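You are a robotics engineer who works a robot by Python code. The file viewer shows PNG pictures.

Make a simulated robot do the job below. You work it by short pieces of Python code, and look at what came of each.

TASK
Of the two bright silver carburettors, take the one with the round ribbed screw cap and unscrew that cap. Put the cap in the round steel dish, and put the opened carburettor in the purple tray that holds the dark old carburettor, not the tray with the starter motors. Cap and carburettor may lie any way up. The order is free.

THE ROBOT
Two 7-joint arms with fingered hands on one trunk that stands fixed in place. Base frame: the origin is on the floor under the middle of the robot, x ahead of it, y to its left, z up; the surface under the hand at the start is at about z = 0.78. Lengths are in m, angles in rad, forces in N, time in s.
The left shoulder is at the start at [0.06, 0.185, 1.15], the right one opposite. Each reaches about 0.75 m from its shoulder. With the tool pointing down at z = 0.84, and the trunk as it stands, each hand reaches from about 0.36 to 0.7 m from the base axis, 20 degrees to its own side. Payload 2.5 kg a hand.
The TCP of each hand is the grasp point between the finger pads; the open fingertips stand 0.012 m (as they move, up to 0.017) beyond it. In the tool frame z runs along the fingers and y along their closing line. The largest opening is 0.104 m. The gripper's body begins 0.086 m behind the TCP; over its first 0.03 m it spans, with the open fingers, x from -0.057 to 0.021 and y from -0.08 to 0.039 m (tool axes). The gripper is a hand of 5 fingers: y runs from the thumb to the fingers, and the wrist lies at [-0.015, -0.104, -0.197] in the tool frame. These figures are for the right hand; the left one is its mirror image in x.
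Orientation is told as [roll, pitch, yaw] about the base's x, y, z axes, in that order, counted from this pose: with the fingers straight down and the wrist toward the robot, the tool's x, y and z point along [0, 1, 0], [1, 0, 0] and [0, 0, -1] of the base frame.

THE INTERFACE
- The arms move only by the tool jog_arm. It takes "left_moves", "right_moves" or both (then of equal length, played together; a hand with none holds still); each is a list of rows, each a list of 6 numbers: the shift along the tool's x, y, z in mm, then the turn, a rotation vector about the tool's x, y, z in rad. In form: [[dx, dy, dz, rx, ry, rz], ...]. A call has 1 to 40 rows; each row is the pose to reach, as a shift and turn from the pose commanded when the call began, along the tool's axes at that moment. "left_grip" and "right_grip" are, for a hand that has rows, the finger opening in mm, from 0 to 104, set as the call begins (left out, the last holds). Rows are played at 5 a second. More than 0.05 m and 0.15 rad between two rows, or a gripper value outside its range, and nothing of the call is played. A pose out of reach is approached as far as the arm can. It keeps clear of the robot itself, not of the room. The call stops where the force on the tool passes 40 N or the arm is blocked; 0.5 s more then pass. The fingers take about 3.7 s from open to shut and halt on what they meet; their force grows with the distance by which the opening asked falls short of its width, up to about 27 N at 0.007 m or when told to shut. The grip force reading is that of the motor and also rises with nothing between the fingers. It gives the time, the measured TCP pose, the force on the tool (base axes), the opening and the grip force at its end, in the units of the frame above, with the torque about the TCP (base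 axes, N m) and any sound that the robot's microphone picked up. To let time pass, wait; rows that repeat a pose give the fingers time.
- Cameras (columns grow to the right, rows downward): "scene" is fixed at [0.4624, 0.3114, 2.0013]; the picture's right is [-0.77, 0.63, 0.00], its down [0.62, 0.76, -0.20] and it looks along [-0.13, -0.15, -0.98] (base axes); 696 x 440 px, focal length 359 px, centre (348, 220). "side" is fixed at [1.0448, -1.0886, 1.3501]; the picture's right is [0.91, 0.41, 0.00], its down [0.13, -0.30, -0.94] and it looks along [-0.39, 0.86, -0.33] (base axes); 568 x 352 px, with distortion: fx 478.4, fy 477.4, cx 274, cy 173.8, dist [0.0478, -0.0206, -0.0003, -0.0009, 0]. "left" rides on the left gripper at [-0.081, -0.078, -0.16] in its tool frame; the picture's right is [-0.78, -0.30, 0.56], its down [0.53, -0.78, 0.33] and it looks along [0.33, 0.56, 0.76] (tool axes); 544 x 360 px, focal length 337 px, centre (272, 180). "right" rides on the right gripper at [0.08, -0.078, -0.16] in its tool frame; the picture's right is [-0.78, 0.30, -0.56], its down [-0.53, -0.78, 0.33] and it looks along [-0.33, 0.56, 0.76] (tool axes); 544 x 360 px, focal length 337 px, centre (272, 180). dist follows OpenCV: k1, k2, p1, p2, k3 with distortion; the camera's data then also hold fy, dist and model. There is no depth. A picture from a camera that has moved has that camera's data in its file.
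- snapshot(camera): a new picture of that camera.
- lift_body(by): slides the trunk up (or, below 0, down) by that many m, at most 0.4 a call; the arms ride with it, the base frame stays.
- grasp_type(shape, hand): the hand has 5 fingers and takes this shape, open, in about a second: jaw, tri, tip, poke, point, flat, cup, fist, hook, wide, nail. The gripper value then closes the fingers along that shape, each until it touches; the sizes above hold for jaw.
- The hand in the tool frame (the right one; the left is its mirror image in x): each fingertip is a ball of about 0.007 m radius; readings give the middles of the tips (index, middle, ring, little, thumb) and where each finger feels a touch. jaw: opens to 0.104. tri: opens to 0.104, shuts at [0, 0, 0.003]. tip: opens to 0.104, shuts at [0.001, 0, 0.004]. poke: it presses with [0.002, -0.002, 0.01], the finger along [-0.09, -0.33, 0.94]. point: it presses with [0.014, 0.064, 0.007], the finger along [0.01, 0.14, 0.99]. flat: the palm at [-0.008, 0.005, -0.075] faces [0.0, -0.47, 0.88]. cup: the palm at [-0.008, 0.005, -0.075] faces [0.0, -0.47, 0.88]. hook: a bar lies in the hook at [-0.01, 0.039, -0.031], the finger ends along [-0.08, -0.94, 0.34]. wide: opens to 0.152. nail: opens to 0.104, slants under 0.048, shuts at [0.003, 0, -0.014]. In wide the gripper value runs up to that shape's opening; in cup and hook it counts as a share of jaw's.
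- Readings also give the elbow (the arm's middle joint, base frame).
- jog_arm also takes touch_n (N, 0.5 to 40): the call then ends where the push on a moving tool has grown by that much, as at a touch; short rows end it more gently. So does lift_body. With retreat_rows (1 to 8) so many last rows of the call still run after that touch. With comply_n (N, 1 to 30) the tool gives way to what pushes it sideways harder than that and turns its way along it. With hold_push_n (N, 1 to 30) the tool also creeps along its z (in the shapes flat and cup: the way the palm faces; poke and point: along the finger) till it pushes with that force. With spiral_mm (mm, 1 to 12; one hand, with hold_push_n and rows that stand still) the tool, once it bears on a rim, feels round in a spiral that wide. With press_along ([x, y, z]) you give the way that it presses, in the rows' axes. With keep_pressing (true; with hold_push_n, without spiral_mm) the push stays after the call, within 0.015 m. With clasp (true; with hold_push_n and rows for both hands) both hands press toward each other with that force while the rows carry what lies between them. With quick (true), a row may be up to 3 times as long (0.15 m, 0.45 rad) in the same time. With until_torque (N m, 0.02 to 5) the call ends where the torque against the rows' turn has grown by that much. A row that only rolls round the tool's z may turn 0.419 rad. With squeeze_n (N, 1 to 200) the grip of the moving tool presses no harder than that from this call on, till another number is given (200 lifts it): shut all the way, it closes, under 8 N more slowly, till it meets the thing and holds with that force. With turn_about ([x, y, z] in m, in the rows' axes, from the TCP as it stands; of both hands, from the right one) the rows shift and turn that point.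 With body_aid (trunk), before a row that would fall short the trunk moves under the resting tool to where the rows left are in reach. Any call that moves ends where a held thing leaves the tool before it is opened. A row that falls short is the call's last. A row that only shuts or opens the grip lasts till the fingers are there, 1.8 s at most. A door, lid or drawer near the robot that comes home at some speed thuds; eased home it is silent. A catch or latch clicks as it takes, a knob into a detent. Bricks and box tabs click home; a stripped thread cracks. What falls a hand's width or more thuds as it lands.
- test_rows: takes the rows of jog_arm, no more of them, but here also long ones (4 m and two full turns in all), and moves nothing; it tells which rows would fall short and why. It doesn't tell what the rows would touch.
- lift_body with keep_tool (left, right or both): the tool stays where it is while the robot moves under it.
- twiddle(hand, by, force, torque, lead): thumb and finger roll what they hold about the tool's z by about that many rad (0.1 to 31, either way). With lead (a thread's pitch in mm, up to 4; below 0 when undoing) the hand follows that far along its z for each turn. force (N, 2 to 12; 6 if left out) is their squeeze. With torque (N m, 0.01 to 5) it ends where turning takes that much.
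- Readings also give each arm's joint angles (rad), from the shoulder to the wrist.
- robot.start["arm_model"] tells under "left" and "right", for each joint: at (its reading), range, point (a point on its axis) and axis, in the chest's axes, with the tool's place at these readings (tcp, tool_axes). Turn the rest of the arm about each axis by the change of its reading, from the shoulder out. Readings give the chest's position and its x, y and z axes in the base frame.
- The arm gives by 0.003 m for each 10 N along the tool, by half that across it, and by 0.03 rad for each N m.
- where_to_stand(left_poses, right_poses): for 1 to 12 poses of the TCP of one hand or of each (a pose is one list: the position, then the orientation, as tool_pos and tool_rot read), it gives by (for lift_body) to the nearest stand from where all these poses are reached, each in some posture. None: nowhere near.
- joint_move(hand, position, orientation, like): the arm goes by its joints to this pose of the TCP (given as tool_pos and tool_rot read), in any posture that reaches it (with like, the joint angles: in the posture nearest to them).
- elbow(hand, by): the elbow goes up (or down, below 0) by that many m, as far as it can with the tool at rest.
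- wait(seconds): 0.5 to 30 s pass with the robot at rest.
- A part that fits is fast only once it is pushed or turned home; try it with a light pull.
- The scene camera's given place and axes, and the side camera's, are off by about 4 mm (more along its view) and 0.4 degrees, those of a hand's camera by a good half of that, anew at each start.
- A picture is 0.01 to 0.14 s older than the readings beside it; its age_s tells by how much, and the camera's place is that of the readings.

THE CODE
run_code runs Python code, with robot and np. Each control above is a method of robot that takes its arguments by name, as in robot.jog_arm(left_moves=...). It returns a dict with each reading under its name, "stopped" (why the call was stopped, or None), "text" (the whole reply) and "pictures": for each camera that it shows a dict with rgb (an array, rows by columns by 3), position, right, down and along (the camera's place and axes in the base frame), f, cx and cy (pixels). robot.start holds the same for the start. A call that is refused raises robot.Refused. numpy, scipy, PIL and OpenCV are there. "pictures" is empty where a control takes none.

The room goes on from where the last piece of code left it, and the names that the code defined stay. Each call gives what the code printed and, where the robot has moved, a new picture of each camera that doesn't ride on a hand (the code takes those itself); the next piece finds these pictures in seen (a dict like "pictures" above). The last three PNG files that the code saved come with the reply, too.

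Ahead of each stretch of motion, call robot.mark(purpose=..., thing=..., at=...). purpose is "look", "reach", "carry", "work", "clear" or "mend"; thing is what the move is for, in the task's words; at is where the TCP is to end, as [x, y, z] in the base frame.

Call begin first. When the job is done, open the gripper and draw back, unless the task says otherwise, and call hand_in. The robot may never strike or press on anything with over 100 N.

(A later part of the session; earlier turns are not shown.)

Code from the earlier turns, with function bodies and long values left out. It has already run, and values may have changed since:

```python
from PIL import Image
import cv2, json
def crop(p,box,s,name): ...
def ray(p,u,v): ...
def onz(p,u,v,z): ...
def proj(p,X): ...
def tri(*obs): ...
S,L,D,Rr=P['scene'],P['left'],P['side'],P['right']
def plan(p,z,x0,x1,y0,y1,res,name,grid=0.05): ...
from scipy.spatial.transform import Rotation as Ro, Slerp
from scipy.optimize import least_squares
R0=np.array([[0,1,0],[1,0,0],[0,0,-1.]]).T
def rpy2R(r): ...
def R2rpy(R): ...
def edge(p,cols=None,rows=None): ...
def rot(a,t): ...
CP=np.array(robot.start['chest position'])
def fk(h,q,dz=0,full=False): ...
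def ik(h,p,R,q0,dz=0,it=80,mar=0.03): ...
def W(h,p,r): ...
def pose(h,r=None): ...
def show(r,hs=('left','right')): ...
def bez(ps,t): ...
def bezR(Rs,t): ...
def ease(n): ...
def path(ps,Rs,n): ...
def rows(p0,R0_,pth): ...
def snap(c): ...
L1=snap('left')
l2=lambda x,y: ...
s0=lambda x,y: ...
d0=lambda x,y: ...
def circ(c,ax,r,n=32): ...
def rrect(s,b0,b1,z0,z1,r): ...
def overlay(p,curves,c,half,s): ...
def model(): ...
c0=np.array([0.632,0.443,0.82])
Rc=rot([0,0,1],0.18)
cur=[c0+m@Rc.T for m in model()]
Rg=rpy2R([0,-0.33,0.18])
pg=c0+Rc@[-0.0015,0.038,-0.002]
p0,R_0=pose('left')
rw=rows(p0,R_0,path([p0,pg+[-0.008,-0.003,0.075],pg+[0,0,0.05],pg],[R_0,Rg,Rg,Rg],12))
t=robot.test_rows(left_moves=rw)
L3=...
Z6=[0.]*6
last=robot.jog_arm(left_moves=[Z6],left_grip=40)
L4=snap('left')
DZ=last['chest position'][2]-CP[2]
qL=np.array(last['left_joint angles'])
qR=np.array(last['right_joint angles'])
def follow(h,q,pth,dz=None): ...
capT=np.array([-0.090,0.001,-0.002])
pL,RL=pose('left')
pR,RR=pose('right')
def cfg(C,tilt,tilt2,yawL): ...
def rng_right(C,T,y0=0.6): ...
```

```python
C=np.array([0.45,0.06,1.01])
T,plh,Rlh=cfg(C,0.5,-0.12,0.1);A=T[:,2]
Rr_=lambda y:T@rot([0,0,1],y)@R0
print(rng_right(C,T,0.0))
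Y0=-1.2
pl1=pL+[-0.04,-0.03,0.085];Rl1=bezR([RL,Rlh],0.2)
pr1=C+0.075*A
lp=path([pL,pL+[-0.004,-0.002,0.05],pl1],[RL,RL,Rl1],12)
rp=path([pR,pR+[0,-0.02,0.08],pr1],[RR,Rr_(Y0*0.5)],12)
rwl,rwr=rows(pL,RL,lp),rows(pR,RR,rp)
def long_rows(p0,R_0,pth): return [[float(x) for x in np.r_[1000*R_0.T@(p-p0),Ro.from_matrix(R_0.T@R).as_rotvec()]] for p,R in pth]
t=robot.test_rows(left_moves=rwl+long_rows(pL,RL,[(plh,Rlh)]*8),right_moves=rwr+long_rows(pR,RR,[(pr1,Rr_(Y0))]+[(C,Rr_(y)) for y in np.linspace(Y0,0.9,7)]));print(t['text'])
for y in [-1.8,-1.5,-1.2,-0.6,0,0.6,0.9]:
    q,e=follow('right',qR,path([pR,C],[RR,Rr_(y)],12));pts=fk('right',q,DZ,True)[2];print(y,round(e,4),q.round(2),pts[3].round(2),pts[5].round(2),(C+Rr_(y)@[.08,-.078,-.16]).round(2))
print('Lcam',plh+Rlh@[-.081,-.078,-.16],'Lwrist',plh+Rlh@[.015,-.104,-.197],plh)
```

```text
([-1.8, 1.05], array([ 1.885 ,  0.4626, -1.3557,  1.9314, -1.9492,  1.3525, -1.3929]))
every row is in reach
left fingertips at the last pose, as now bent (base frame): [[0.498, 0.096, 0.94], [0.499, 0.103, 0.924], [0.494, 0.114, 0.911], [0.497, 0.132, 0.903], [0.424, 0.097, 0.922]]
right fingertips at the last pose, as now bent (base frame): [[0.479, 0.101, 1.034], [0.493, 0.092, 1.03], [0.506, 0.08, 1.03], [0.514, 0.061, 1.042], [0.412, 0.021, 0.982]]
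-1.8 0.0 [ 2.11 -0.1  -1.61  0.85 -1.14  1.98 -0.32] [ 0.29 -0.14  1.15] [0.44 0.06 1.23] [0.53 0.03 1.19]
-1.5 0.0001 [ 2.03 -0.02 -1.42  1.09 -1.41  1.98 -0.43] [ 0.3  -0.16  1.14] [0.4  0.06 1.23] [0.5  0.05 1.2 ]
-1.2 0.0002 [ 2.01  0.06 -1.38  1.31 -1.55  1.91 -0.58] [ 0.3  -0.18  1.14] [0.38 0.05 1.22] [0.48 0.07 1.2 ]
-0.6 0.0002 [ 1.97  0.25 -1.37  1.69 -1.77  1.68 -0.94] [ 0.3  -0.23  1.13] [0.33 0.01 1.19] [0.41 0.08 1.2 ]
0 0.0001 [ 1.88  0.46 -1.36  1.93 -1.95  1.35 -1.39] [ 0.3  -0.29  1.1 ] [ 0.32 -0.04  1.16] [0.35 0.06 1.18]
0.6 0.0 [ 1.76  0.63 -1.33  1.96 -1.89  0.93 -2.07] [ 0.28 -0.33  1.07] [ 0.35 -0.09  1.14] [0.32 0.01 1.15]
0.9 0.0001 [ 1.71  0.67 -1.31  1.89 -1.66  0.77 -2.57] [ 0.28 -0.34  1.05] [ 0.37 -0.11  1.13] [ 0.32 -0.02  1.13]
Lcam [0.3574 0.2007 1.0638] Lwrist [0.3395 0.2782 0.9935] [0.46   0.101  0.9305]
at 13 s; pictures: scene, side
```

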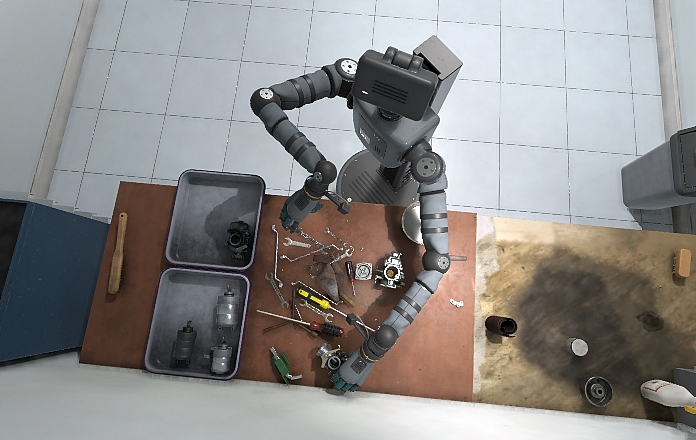

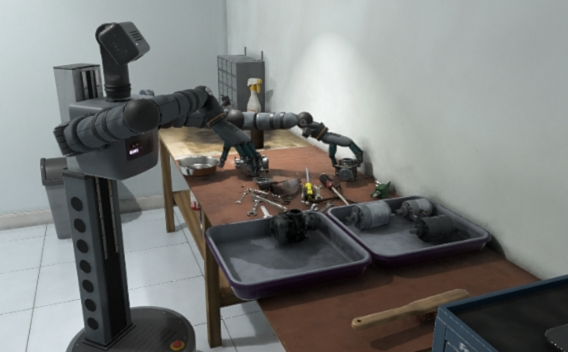

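```python
F=lambda a:[float(x) for x in a]
CARB='silver carburettor with the ribbed screw cap'
robot.mark(purpose='carry',thing=CARB,at=F(plh))
last=robot.jog_arm(left_moves=rwl); show(last,['left'])
L5=snap('left');crop(L5,(0,0,544,360),2,'a.png')
```

```text
t 15.7 stopped None
  left_tool_pos: [0.5841, 0.4494, 0.9038]
  left_tool_rot: [-0.222, -0.285, 0.169]
  left_ft_force: [0.8, 0.0, -4.1]
  left_ft_torque: [0.09, 0.04, 0.02]
  left_width: 0.0505
  left_finger_force: 27.2
  left_shape: jaw
  left_fingertips: [[-0.0051, 0.0388, 0.0042], [0.0109, 0.037, 0.004], [0.0271, 0.0312, -0.0001], [0.0432, 0.0333, -0.0121], [0.0013, -0.0339, 0.0022]]
  left_touch: [[-0.0056, 0.0343, 0.0046], [0.0102, 0.0329, 0.0026], -, -, [-0.0002, -0.029, 0.0046]]
  left_joint angles: [1.169, 1.15, -0.759, 1.134, 1.408, -0.949, 0.042]
  left_elbow: [0.1784, 0.426, 0.9859]
  left joints allow a turn about the tool's z of: [0.524, -1.745]
  trunk travel left (down, up): [-0.575, 0.275]
  chest position: [0.004, 0.0022, 1.0191]
at 16 s; pictures: scene, side, a.png
```

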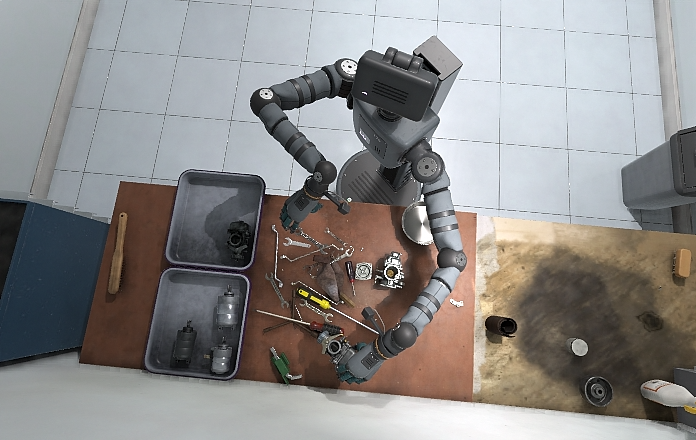

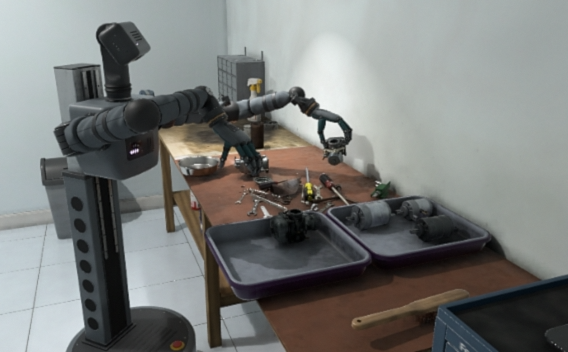

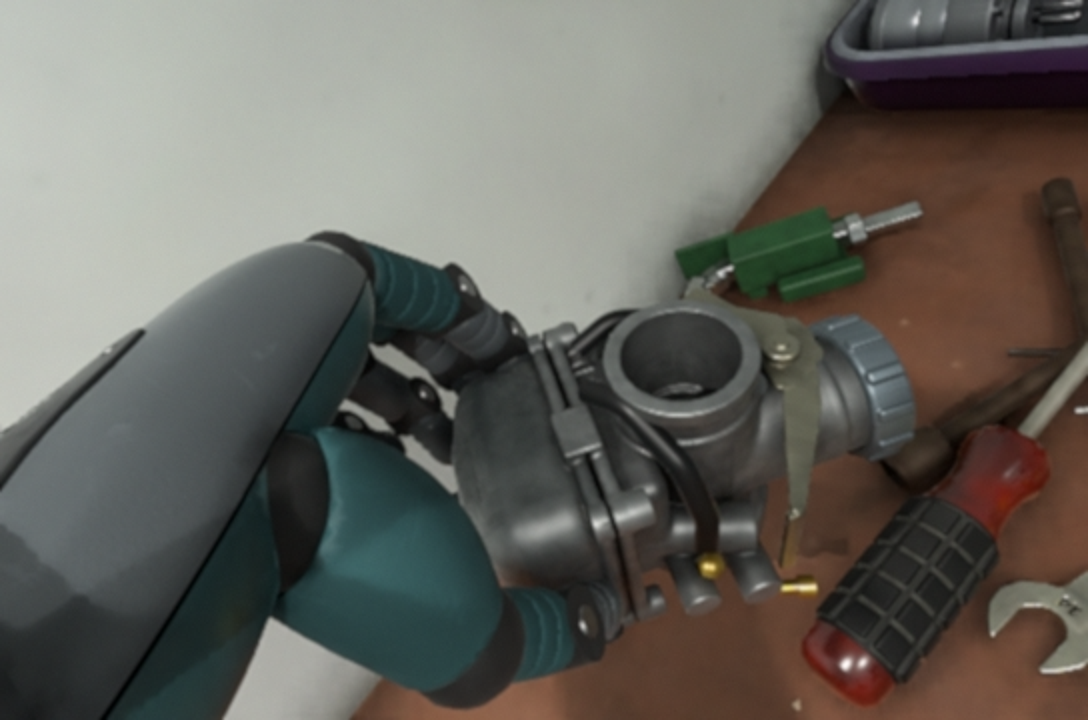

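```python
r=robot.snapshot(camera='left');L6=r['pictures']['left'];show(r,['left'])
print(np.abs(L6['rgb'].astype(float)-L5['rgb'])[130:320,220:470].mean())
crop(L3,(215,95,485,325),5,'a.png');crop(L6,(215,95,485,325),5,'b.png')
S6=snap('scene');D6=snap('side')
cc=np.array([0.59,0.42,0.89])
Image.fromarray(np.hstack([overlay(S6,[],cc,35,10),overlay(D6,[],cc,35,10)])).save('c.png')
```

```text
Traceback (most recent call last):
  File "code16", line 2, in <module>
    r=robot.snapshot(camera='left');L6=r['pictures']['left'];show(r,['left'])
                                                             ~~~~^^^^^^^^^^^^
  File "code7", line 7, in show
    print('t',r['t'],'stopped',r['stopped'])
              ~^^^^^
KeyError: 't'
at 16 s; pictures: none, as the robot has not moved
```

```python
print(r['text'])
L6=snap('left')
print(np.abs(L6['rgb'].astype(float)-L5['rgb'])[130:320,220:470].mean())
crop(L3,(215,95,485,325),5,'a.png');crop(L6,(215,95,485,325),5,'b.png')
S6=snap('scene');D6=snap('side')
cc=np.array([0.59,0.42,0.89])
Image.fromarray(np.hstack([overlay(S6,[],cc,35,10),overlay(D6,[],cc,35,10)])).save('c.png')
```

```text
taken
5.46378947368421
origin 302 314 scale 10
origin 300 116 scale 10
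at 16 s; pictures: a.png, b.png, c.png
```

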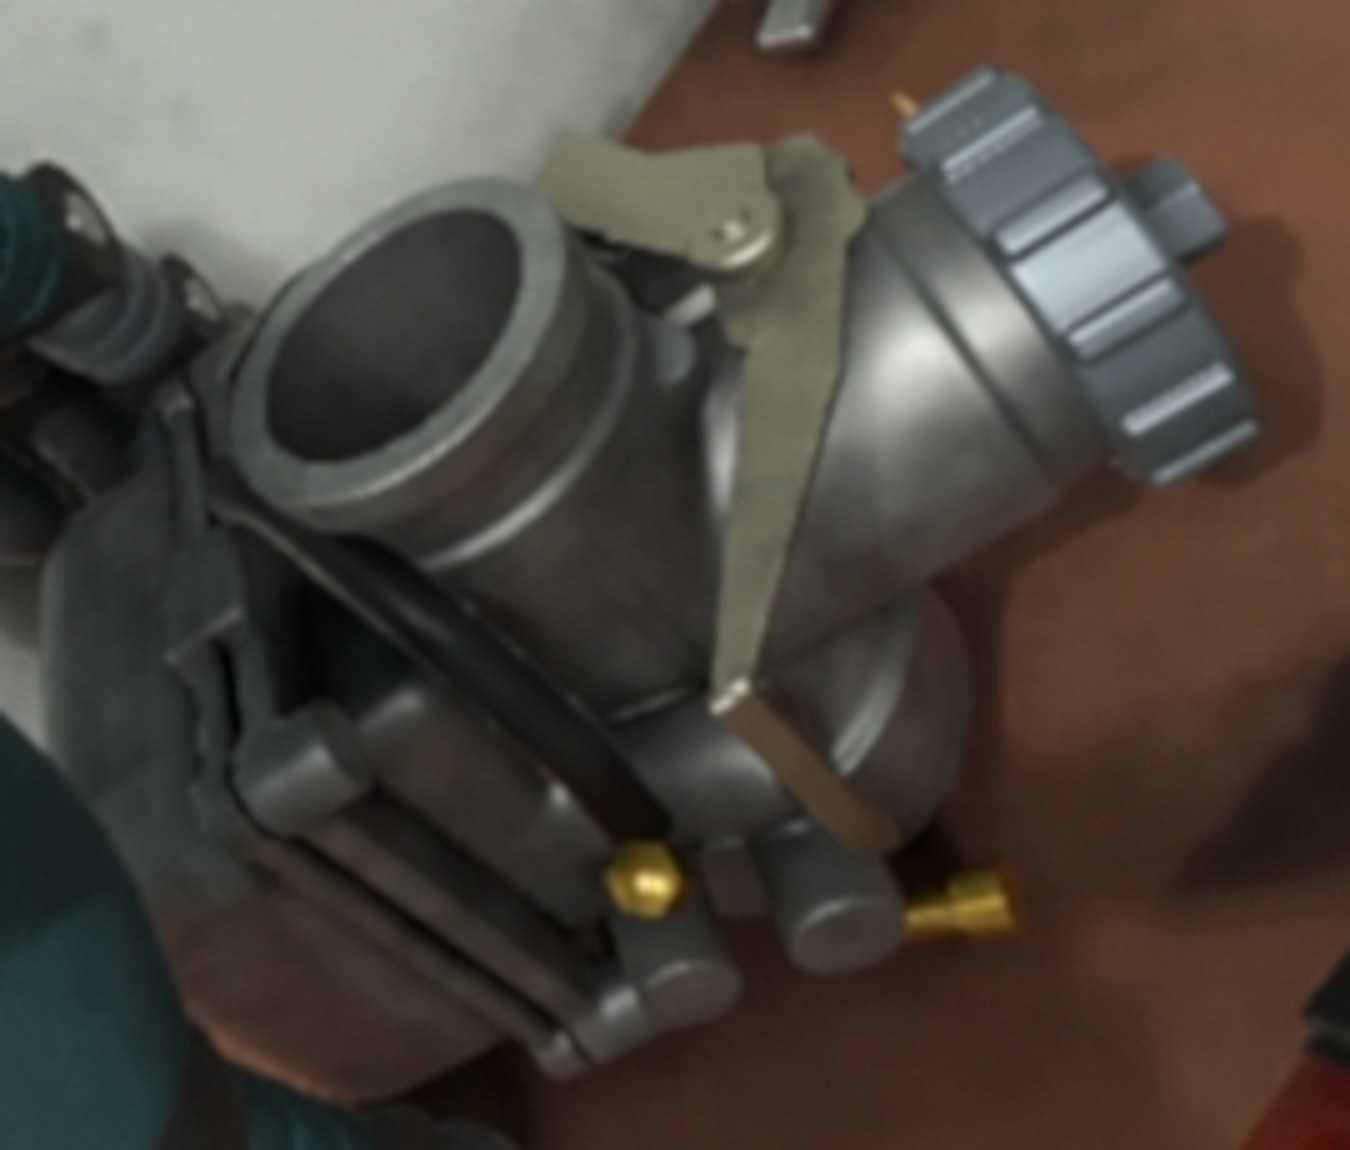

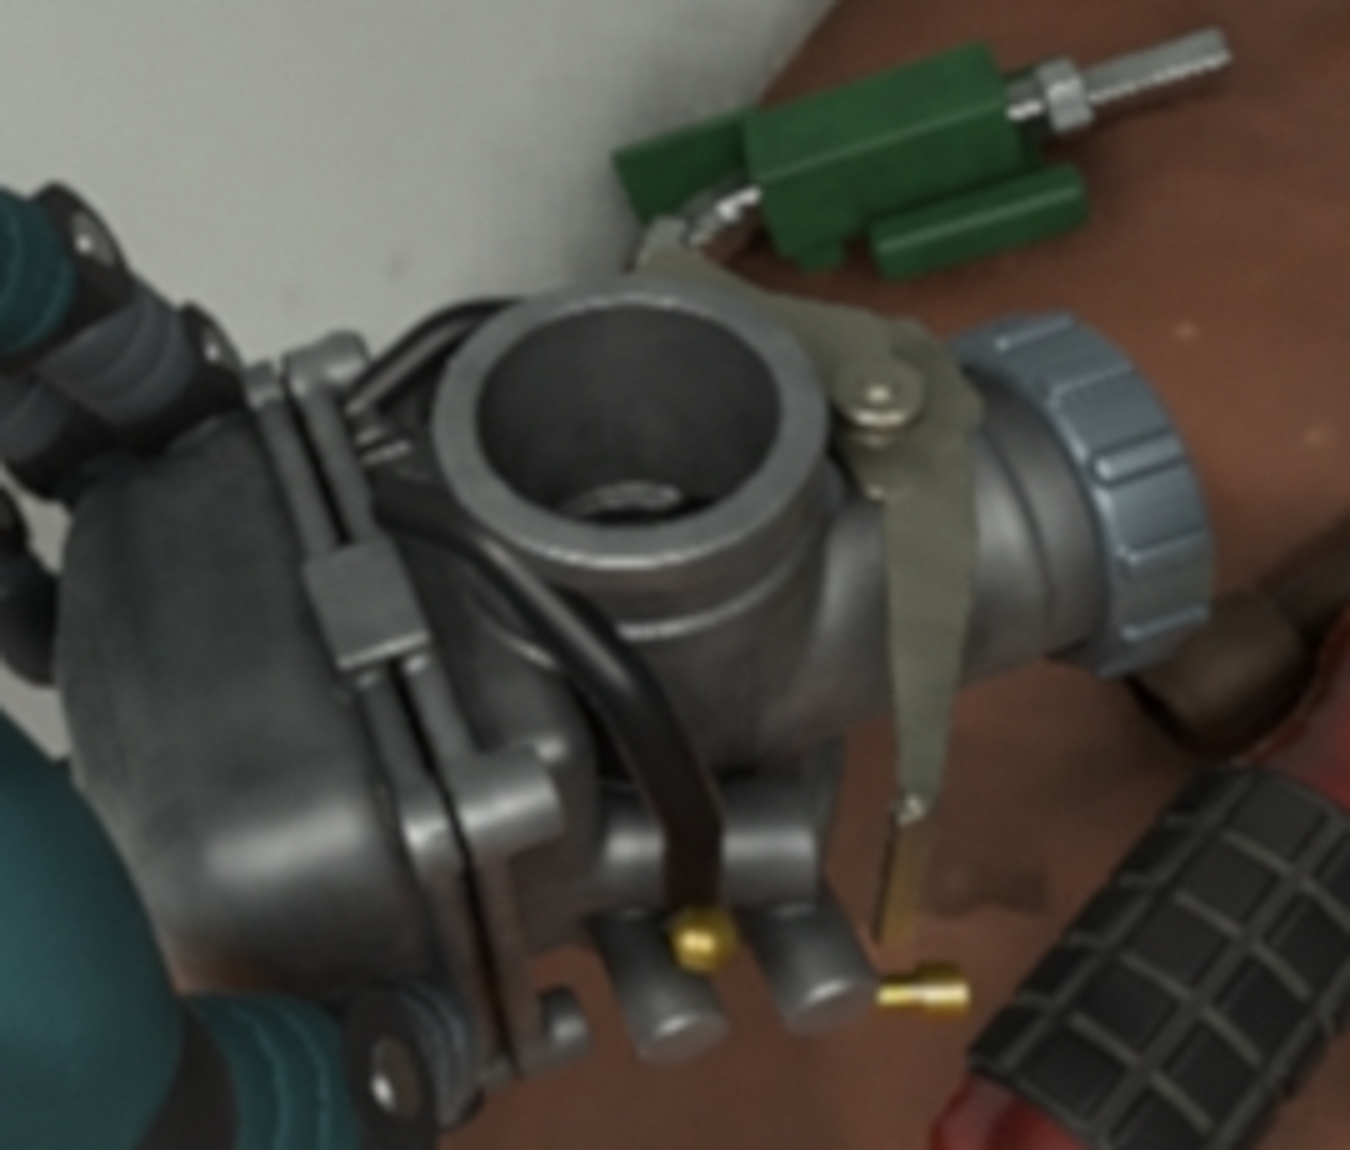

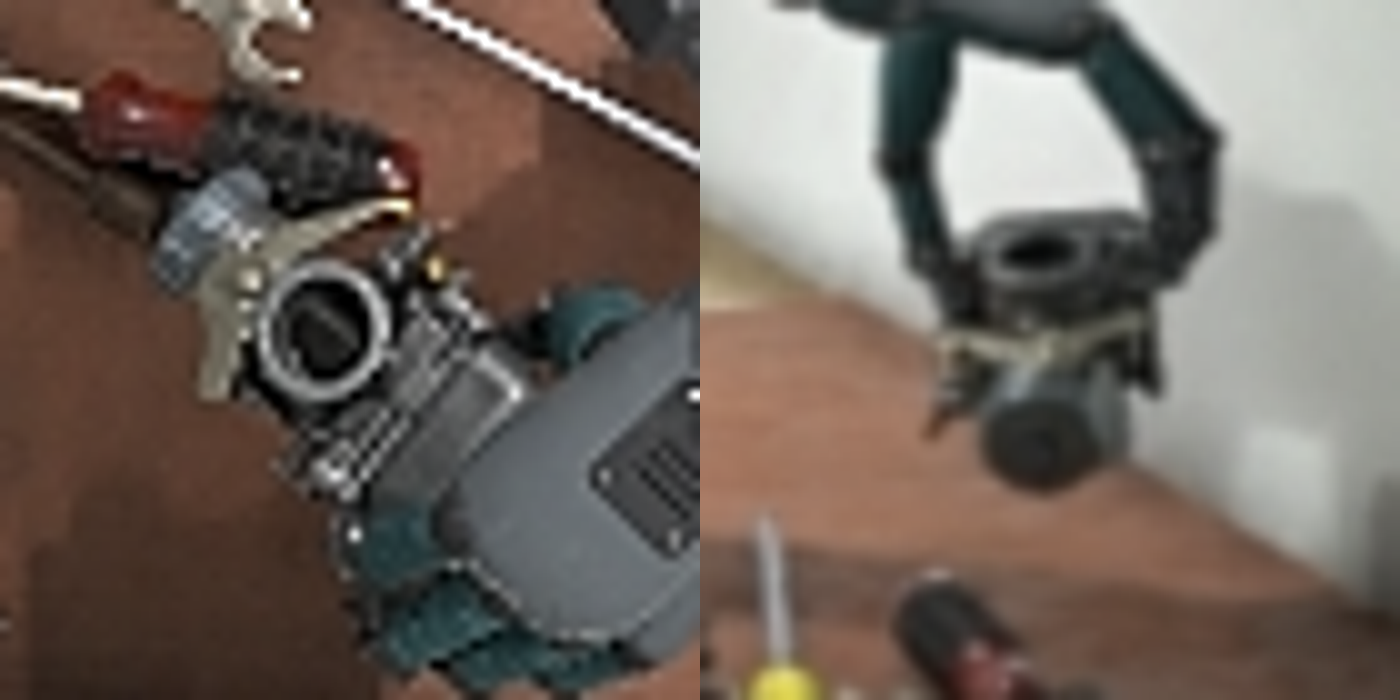

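```python
def flow(Pa,Pb,pts):
    g=lambda p:cv2.equalizeHist(cv2.cvtColor(p['rgb'],cv2.COLOR_RGB2GRAY))
    p0=np.array(pts,np.float32).reshape(-1,1,2)
    p1,s,e=cv2.calcOpticalFlowPyrLK(g(Pa),g(Pb),p0,None,winSize=(13,13),maxLevel=2)
    return (p1-p0).reshape(-1,2)
c5=lambda x,y:(215+x/5,95+y/5)
obs0={ # initial pose
 'bore':[(L3,*c5(400,342)),l2(435,368),s0(440,455),d0(368,260)],
 'pivot':[(L3,*c5(728,222)),l2(645,297),s0(315,327)],
 'ltip':[(L3,*c5(733,692)),l2(662,612),s0(548,232)],
 'brass2':[(L3,*c5(648,880)),l2(597,713),s0(598,290)],
 'btip':[(L3,*c5(1008,900)),l2(828,732),s0(520,163)],
 'boss1':[(L3,*c5(688,995)),l2(618,783)],
 'boss2':[(L3,*c5(848,935)),l2(720,748)],
 'nub':[(L3,*c5(1200,198)),l2(937,278),d0(340,470)],
 'cap':[(L3,*c5(1080,277)),l2(860,333),s0(245,235)],
}
s6=lambda x,y:(S6,302+x/10,314+y/10);d6=lambda x,y:(D6,300+(x-700)/10,116+y/10)
obs1={'bore':[(L6,*c5(632,418)),s6(323,329),d6(1038,252)],'pivot':[(L6,*c5(880,385)),s6(250,276)],'ltip':[(L6,*c5(914,808))],
 'brass2':[(L6,*c5(703,938)),s6(436,270)],'btip':[(L6,*c5(966,987))],'boss1':[(L6,*c5(684,1038))],'boss2':[(L6,*c5(835,1006))],
 'nub':[d6(1038,445)],'cap':[(L6,*c5(1068,492)),s6(212,232)]}
print(flow(L5,L6,[obs1[k][0][1:] for k in ['pivot','ltip','brass2','boss2']]+[c5(365,605),c5(1130,460)]))
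names=list(obs0);X0=np.array([tri(*obs0[k])[0] for k in names])
def camid(p): return {696:0,568:1,544:2}[p['rgb'].shape[1]] if not p.get('isR') else 3
def adj(p,d):
    M=np.array([p['right'],p['down'],p['along']]).T;M2=M@Ro.from_rotvec(d[3:]).as_matrix();q=dict(p);q['position']=p['position']+M@d[:3];q['right'],q['down'],q['along']=M2.T;return q
sig=np.array([[.003]*2+[.006]+[.005]*3]*2+[[.0018]*3+[.003]*3])
def res(x):
    X=x[:27].reshape(9,3);ps=x[27:33];cal=x[33:].reshape(3,6);o=[]
    X1=(X-pg)@Ro.from_rotvec(ps[3:]).as_matrix().T+ps[:3]
    for XX,ob in ((X,obs0),(X1,obs1)):
        for i,k in enumerate(names):
            for p,u,v in ob[k]: o+=list((proj(adj(p,cal[camid(p)]),XX[i])-[u,v])/(1.2 if camid(p)==2 else .5))
    return np.r_[o,(cal/sig).ravel()]
pL1,RL1=pose('left')
sol=least_squares(res,np.r_[X0.ravel(),pL1,0.3,0,0,np.zeros(18)],x_scale=0.01)
X=sol.x[:27].reshape(9,3);ps=sol.x[27:33];CAL=sol.x[33:].reshape(3,6);print(np.sqrt(np.mean(sol.fun**2)),CAL)
M={k:Rc.T@(X[i]-c0) for i,k in enumerate(names)};print(M)
Rc1=Ro.from_rotvec(ps[3:]).as_matrix()@Rc;c1=Ro.from_rotvec(ps[3:]).as_matrix()@(c0-pg)+ps[:3]
Rct=RL1.T@Rc1;ct=RL1.T@(c1-pL1);print('carb axes in tool\n',Rct,ct,'cap',ct+Rct@M['cap'],'axis base',-Rc1[:,1])
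```

```text
[[ 0.0061  0.0096]
 [ 0.0135  0.0215]
 [-0.0077 -0.0079]
 [-0.0247  0.0321]
 [-0.1893  0.0261]
 [ 0.0026  0.0021]]
0.5617058280133428 [[-0.0009 -0.0008 -0.0006  0.002  -0.0012 -0.0001]
 [-0.0001  0.0003 -0.0002 -0.0008 -0.0005  0.0011]
 [-0.0007 -0.0002 -0.0005 -0.0001  0.0061 -0.0029]]
{'bore': array([-0.0019, -0.0025,  0.0376]), 'pivot': array([ 0.0009, -0.032 ,  0.0255]), 'ltip': array([-0.0404, -0.0132,  0.0176]), 'brass2': array([-0.0362,  0.006 , -0.0047]), 'btip': array([-0.0443, -0.0199, -0.0204]), 'boss1': array([-0.0404,  0.0104, -0.0175]), 'boss2': array([-0.0424, -0.0059, -0.0173]), 'nub': array([-0.0014, -0.0675, -0.0003]), 'cap': array([-0.0019, -0.055 , -0.0013])}
carb axes in tool
 [[ 0.0624  0.8978 -0.436 ]
 [ 0.9875  0.0079  0.1576]
 [ 0.1449 -0.4404 -0.886 ]] [-0.0338  0.0003  0.0184] cap [-0.0827 -0.0022  0.0435] axis base [ 0.2204 -0.9492 -0.2248]
at 16 s; pictures: none, as the robot has not moved
```

```python
capT=ct+Rct@M['cap']
def cfg2(C,tilt,tilt2,yawL):
    T=rot([1,0,0],tilt)@rot([0,1,0],tilt2)
    RLh=T@rot([0,0,1],yawL)@rot([1,0,0],-np.pi/2)@R0@rot([0,1,0],-0.456)
    return T,np.array(C)-RLh@capT,RLh
qL=np.array(last['left_joint angles']);pL,RL=pose('left');pR,RR=pose('right')
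for C,tilt,t2,yl in [([0.46,0.06,1.04],0.55,0,0.1),([0.46,0.08,1.04],0.65,0,0.1),([0.46,0.08,1.03],0.65,0.05,-0.1),([0.47,0.08,1.03],0.6,0,-0.2),([0.47,0.08,1.02],0.75,0,-0.1)]:
    T,pl,Rl=cfg2(C,tilt,t2,yl)
    ql,el=follow('left',qL,path([pL,pl],[RL,Rl],14))
    r,q=rng_right(C,T,0.)
    ptsl=fk('left',ql,DZ,True)[2]
    print(C,tilt,t2,yl,(Rl@-Rct[:,1]).round(2),'L',round(el,4),ql.round(2),'tcp',pl.round(2),'elb',ptsl[3].round(2),'wr',ptsl[5].round(2),'| R',r)
print(tri((S,260+660/5,190+413/5),(L,702/2,452/2),(L1,602/2,396/2),(D,160+376/4,130+93/4)))
```

```text
[0.46, 0.06, 1.04] 0.55 0 0.1 [-0.01 -0.52  0.85] L 0.0002 [ 0.54  1.24 -0.61  2.04  2.27 -0.23  0.51] tcp [0.46 0.11 0.96] elb [0.13 0.44 0.94] wr [0.34 0.3  0.96] | R [-1.35, 0.9]
[0.46, 0.08, 1.04] 0.65 0 0.1 [-0.01 -0.61  0.8 ] L 0.0001 [ 0.57  1.33 -0.59  2.01  2.32 -0.34  0.47] tcp [0.46 0.14 0.97] elb [0.12 0.44 0.97] wr [0.34 0.33 0.98] | R [-1.35, 1.05]
[0.46, 0.08, 1.03] 0.65 0.05 -0.1 [ 0.04 -0.6   0.8 ] L 0.0001 [ 0.66  1.25 -0.59  1.87  2.3  -0.62  0.58] tcp [0.46 0.14 0.96] elb [0.13 0.44 0.95] wr [0.37 0.34 0.99] | R [-1.35, 0.9]
[0.47, 0.08, 1.03] 0.6 0 -0.2 [-0.01 -0.56  0.83] L 0.0001 [ 0.71  1.07 -0.57  1.67  2.31 -0.84  0.5 ] tcp [0.47 0.13 0.95] elb [0.16 0.42 0.93] wr [0.4  0.35 0.98] | R [-1.35, 0.9]
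[0.47, 0.08, 1.02] 0.75 0 -0.1 [-0.01 -0.68  0.73] L 0.0 [ 0.76  1.18 -0.61  1.78  2.18 -0.76  0.58] tcp [0.47 0.15 0.95] elb [0.15 0.43 0.95] wr [0.39 0.35 1.  ] | R [-1.5, 0.9]
(array([0.3172, 0.3503, 0.8683]), [0.0022, 0.0017, 0.0016, 0.0012])
at 16 s; pictures: none, as the robot has not moved
```

```python
C=np.array([0.465,0.075,1.025]);T,plh,Rlh=cfg2(C,0.65,-0.03,-0.1);A=T[:,2]
Rr_=lambda y:T@rot([0,0,1],y)@R0
Y0=-1.1;pr1=C+0.07*A
n=22
lp=path([pL,[0.55,0.37,0.97],plh],[RL,bezR([RL,Rlh],0.65),Rlh],n)
rp=path([pR,pR+[0.02,-0.04,0.12],pr1],[RR,Rr_(Y0)],n)
rwl,rwr=rows(pL,RL,lp),rows(pR,RR,rp)
print([round(float(np.linalg.norm(a[0]+a[1]@capT-b[0])),3) for a,b in zip(lp,rp)])
t=robot.test_rows(left_moves=rwl,right_moves=rwr);print(t['text'])
if 'every row' in t['text']:
    robot.mark(purpose='carry',thing=CARB,at=F(plh))
    last=robot.jog_arm(left_moves=rwl,right_moves=rwr,left_grip=0,right_grip=62); show(last)
    L7=snap('left');R7=snap('right');R7['isR']=True;S7=snap('scene');D7=snap('side')
    crop(L7,(0,0,544,360),2,'a.png');crop(R7,(0,0,544,360),2,'b.png')
    FP=[obs1[k][0][1:] for k in ['pivot','ltip','brass2','boss2']]+[c5(365,605),c5(1130,460)]
    print(flow(L6,L7,FP))
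```

```text
[0.356, 0.352, 0.345, 0.337, 0.328, 0.317, 0.304, 0.29, 0.274, 0.257, 0.239, 0.22, 0.2, 0.18, 0.159, 0.139, 0.121, 0.104, 0.091, 0.081, 0.074, 0.07]
every row is in reach
left fingertips at the last pose, as now bent (base frame): [[0.507, 0.125, 0.953], [0.506, 0.128, 0.937], [0.5, 0.136, 0.923], [0.503, 0.151, 0.909], [0.435, 0.134, 0.951]]
right fingertips at the last pose, as now bent (base frame): [[0.492, -0.007, 1.049], [0.477, -0.013, 1.043], [0.462, -0.021, 1.041], [0.447, -0.036, 1.052], [0.434, 0.074, 1.11]]
t 21.2 stopped None
  left_tool_pos: [0.4697, 0.1333, 0.9498]
  left_tool_rot: [-1.371, 0.037, -0.099]
  left_ft_force: [-0.3, 0.2, -4.4]
  left_ft_torque: [0.05, 0.0, -0.03]
  left_width: 0.0506
  left_finger_force: 26.6
  left_shape: jaw
  left_fingertips: [[-0.0051, 0.0388, 0.0042], [0.0124, 0.0371, 0.004], [0.0271, 0.0312, -0.0001], [0.0432, 0.0333, -0.0121], [0.0009, -0.0337, 0.0028]]
  left_touch: [[-0.0047, 0.0349, 0.0032], [0.0118, 0.0324, 0.0033], -, -, [0.0008, -0.0291, 0.0049]]
  left_joint angles: [0.653, 1.145, -0.55, 1.796, 2.271, -0.7, 0.483]
  left_elbow: [0.1469, 0.4284, 0.9296]
  right_tool_pos: [0.4601, 0.0301, 1.0809]
  right_tool_rot: [0.354, 0.56, -1.009]
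  right_ft_force: [0.2, 0.1, 0.2]
  right_ft_torque: [0.0, 0.0, 0.02]
  right_width: 0.0613
  right_finger_force: 0.1
  right_shape: jaw
  right_fingertips: [[0.006, 0.0376, 0.0039], [-0.011, 0.0378, 0.0037], [-0.0269, 0.039, -0.0002], [-0.042, 0.0369, -0.0114], [-0.0001, -0.0393, 0.0026]]
  right_joint angles: [2.222, 0.213, -1.508, 1.196, -1.267, 1.772, -0.887]
  right_elbow: [0.2746, -0.224, 1.1795]
  left joints allow a turn about the tool's z of: [1.92, -2.094]
  right joints allow a turn about the tool's z of: [0.524, -2.094]
  trunk travel left (down, up): [-0.575, 0.275]
  chest position: [0.0038, 0.0018, 1.0189]
[[-27.1425 -40.7466]
 [102.8695 117.7094]
 [ -0.4708   1.0382]
 [-11.2436  70.7856]
 [  2.5385   0.1863]
 [ 87.847  200.9559]]
at 21 s; pictures: scene, side, a.png, b.png
```

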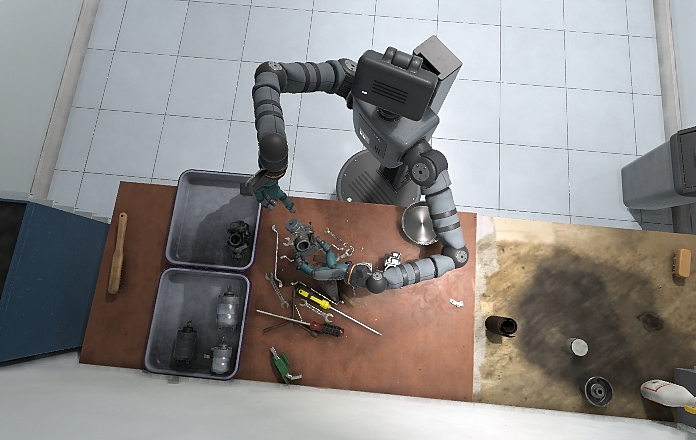

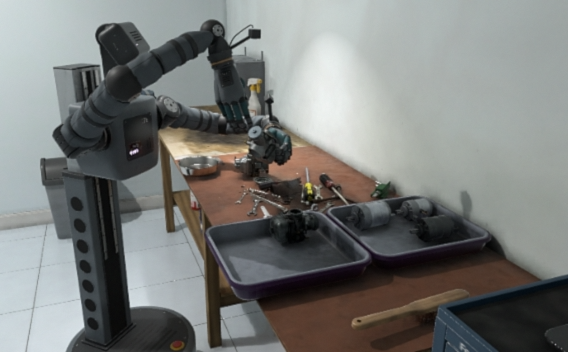

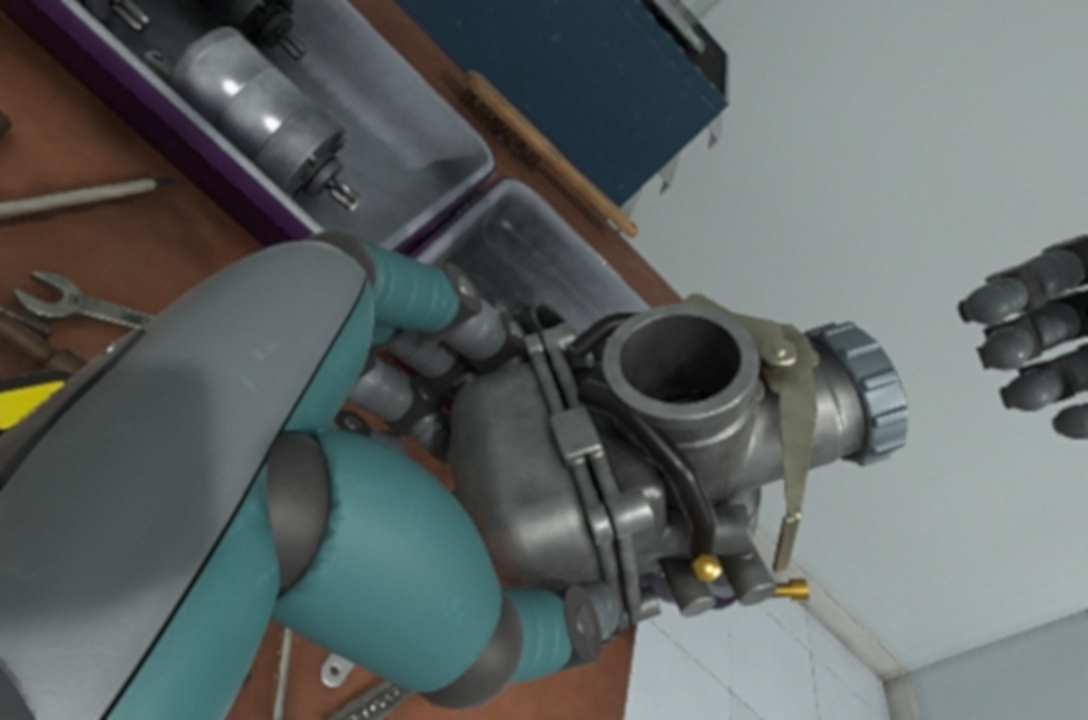

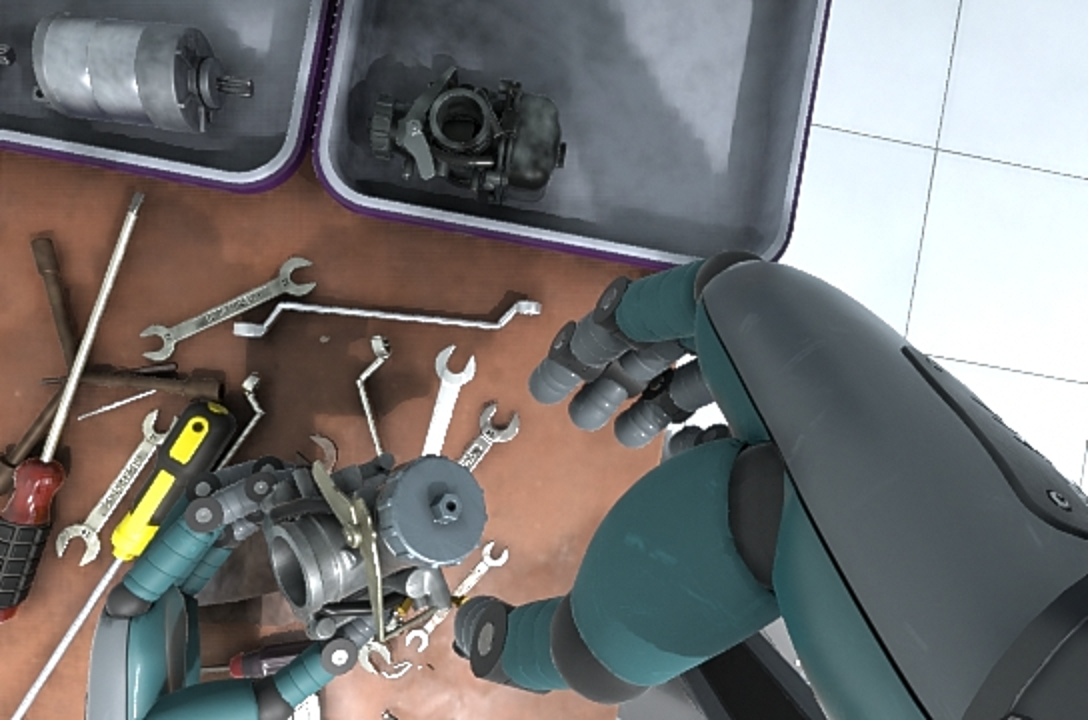

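```python
pL,RL=pose('left');pR,RR=pose('right')
def tips(h,r=None):
    r=r or last;p,R=pose(h,r);return p+np.array(r[h+'_fingertips'])@R.T
def draw(p,curves,box,s,name=None,balls=[]):
    im=np.array(Image.fromarray(p['rgb']).crop(box).resize((int((box[2]-box[0])*s),int((box[3]-box[1])*s)),Image.BICUBIC))
    for cv in list(curves)+[circ(b,b-p['position'],.007) for b in balls]:
        q=((proj(p,cv)-box[:2])*s).astype(np.int32);cv2.polylines(im,[q],False,(0,255,0),1,cv2.LINE_AA)
    if name: Image.fromarray(im).save(name)
    return im
draw(L7,[],(274,100,544,325),5,'a.png',balls=list(tips('right')))
draw(R7,[],(110,170,340,345),6,'b.png',balls=list(tips('right'))+list(tips('left')[[0,4]]))
Image.fromarray(np.hstack([overlay(S7,[],C,35,10),overlay(D7,[],C,35,10)])).save('c.png')
```

```text
origin 258 190 scale 10
origin 221 96 scale 10
at 21 s; pictures: a.png, b.png, c.png
```

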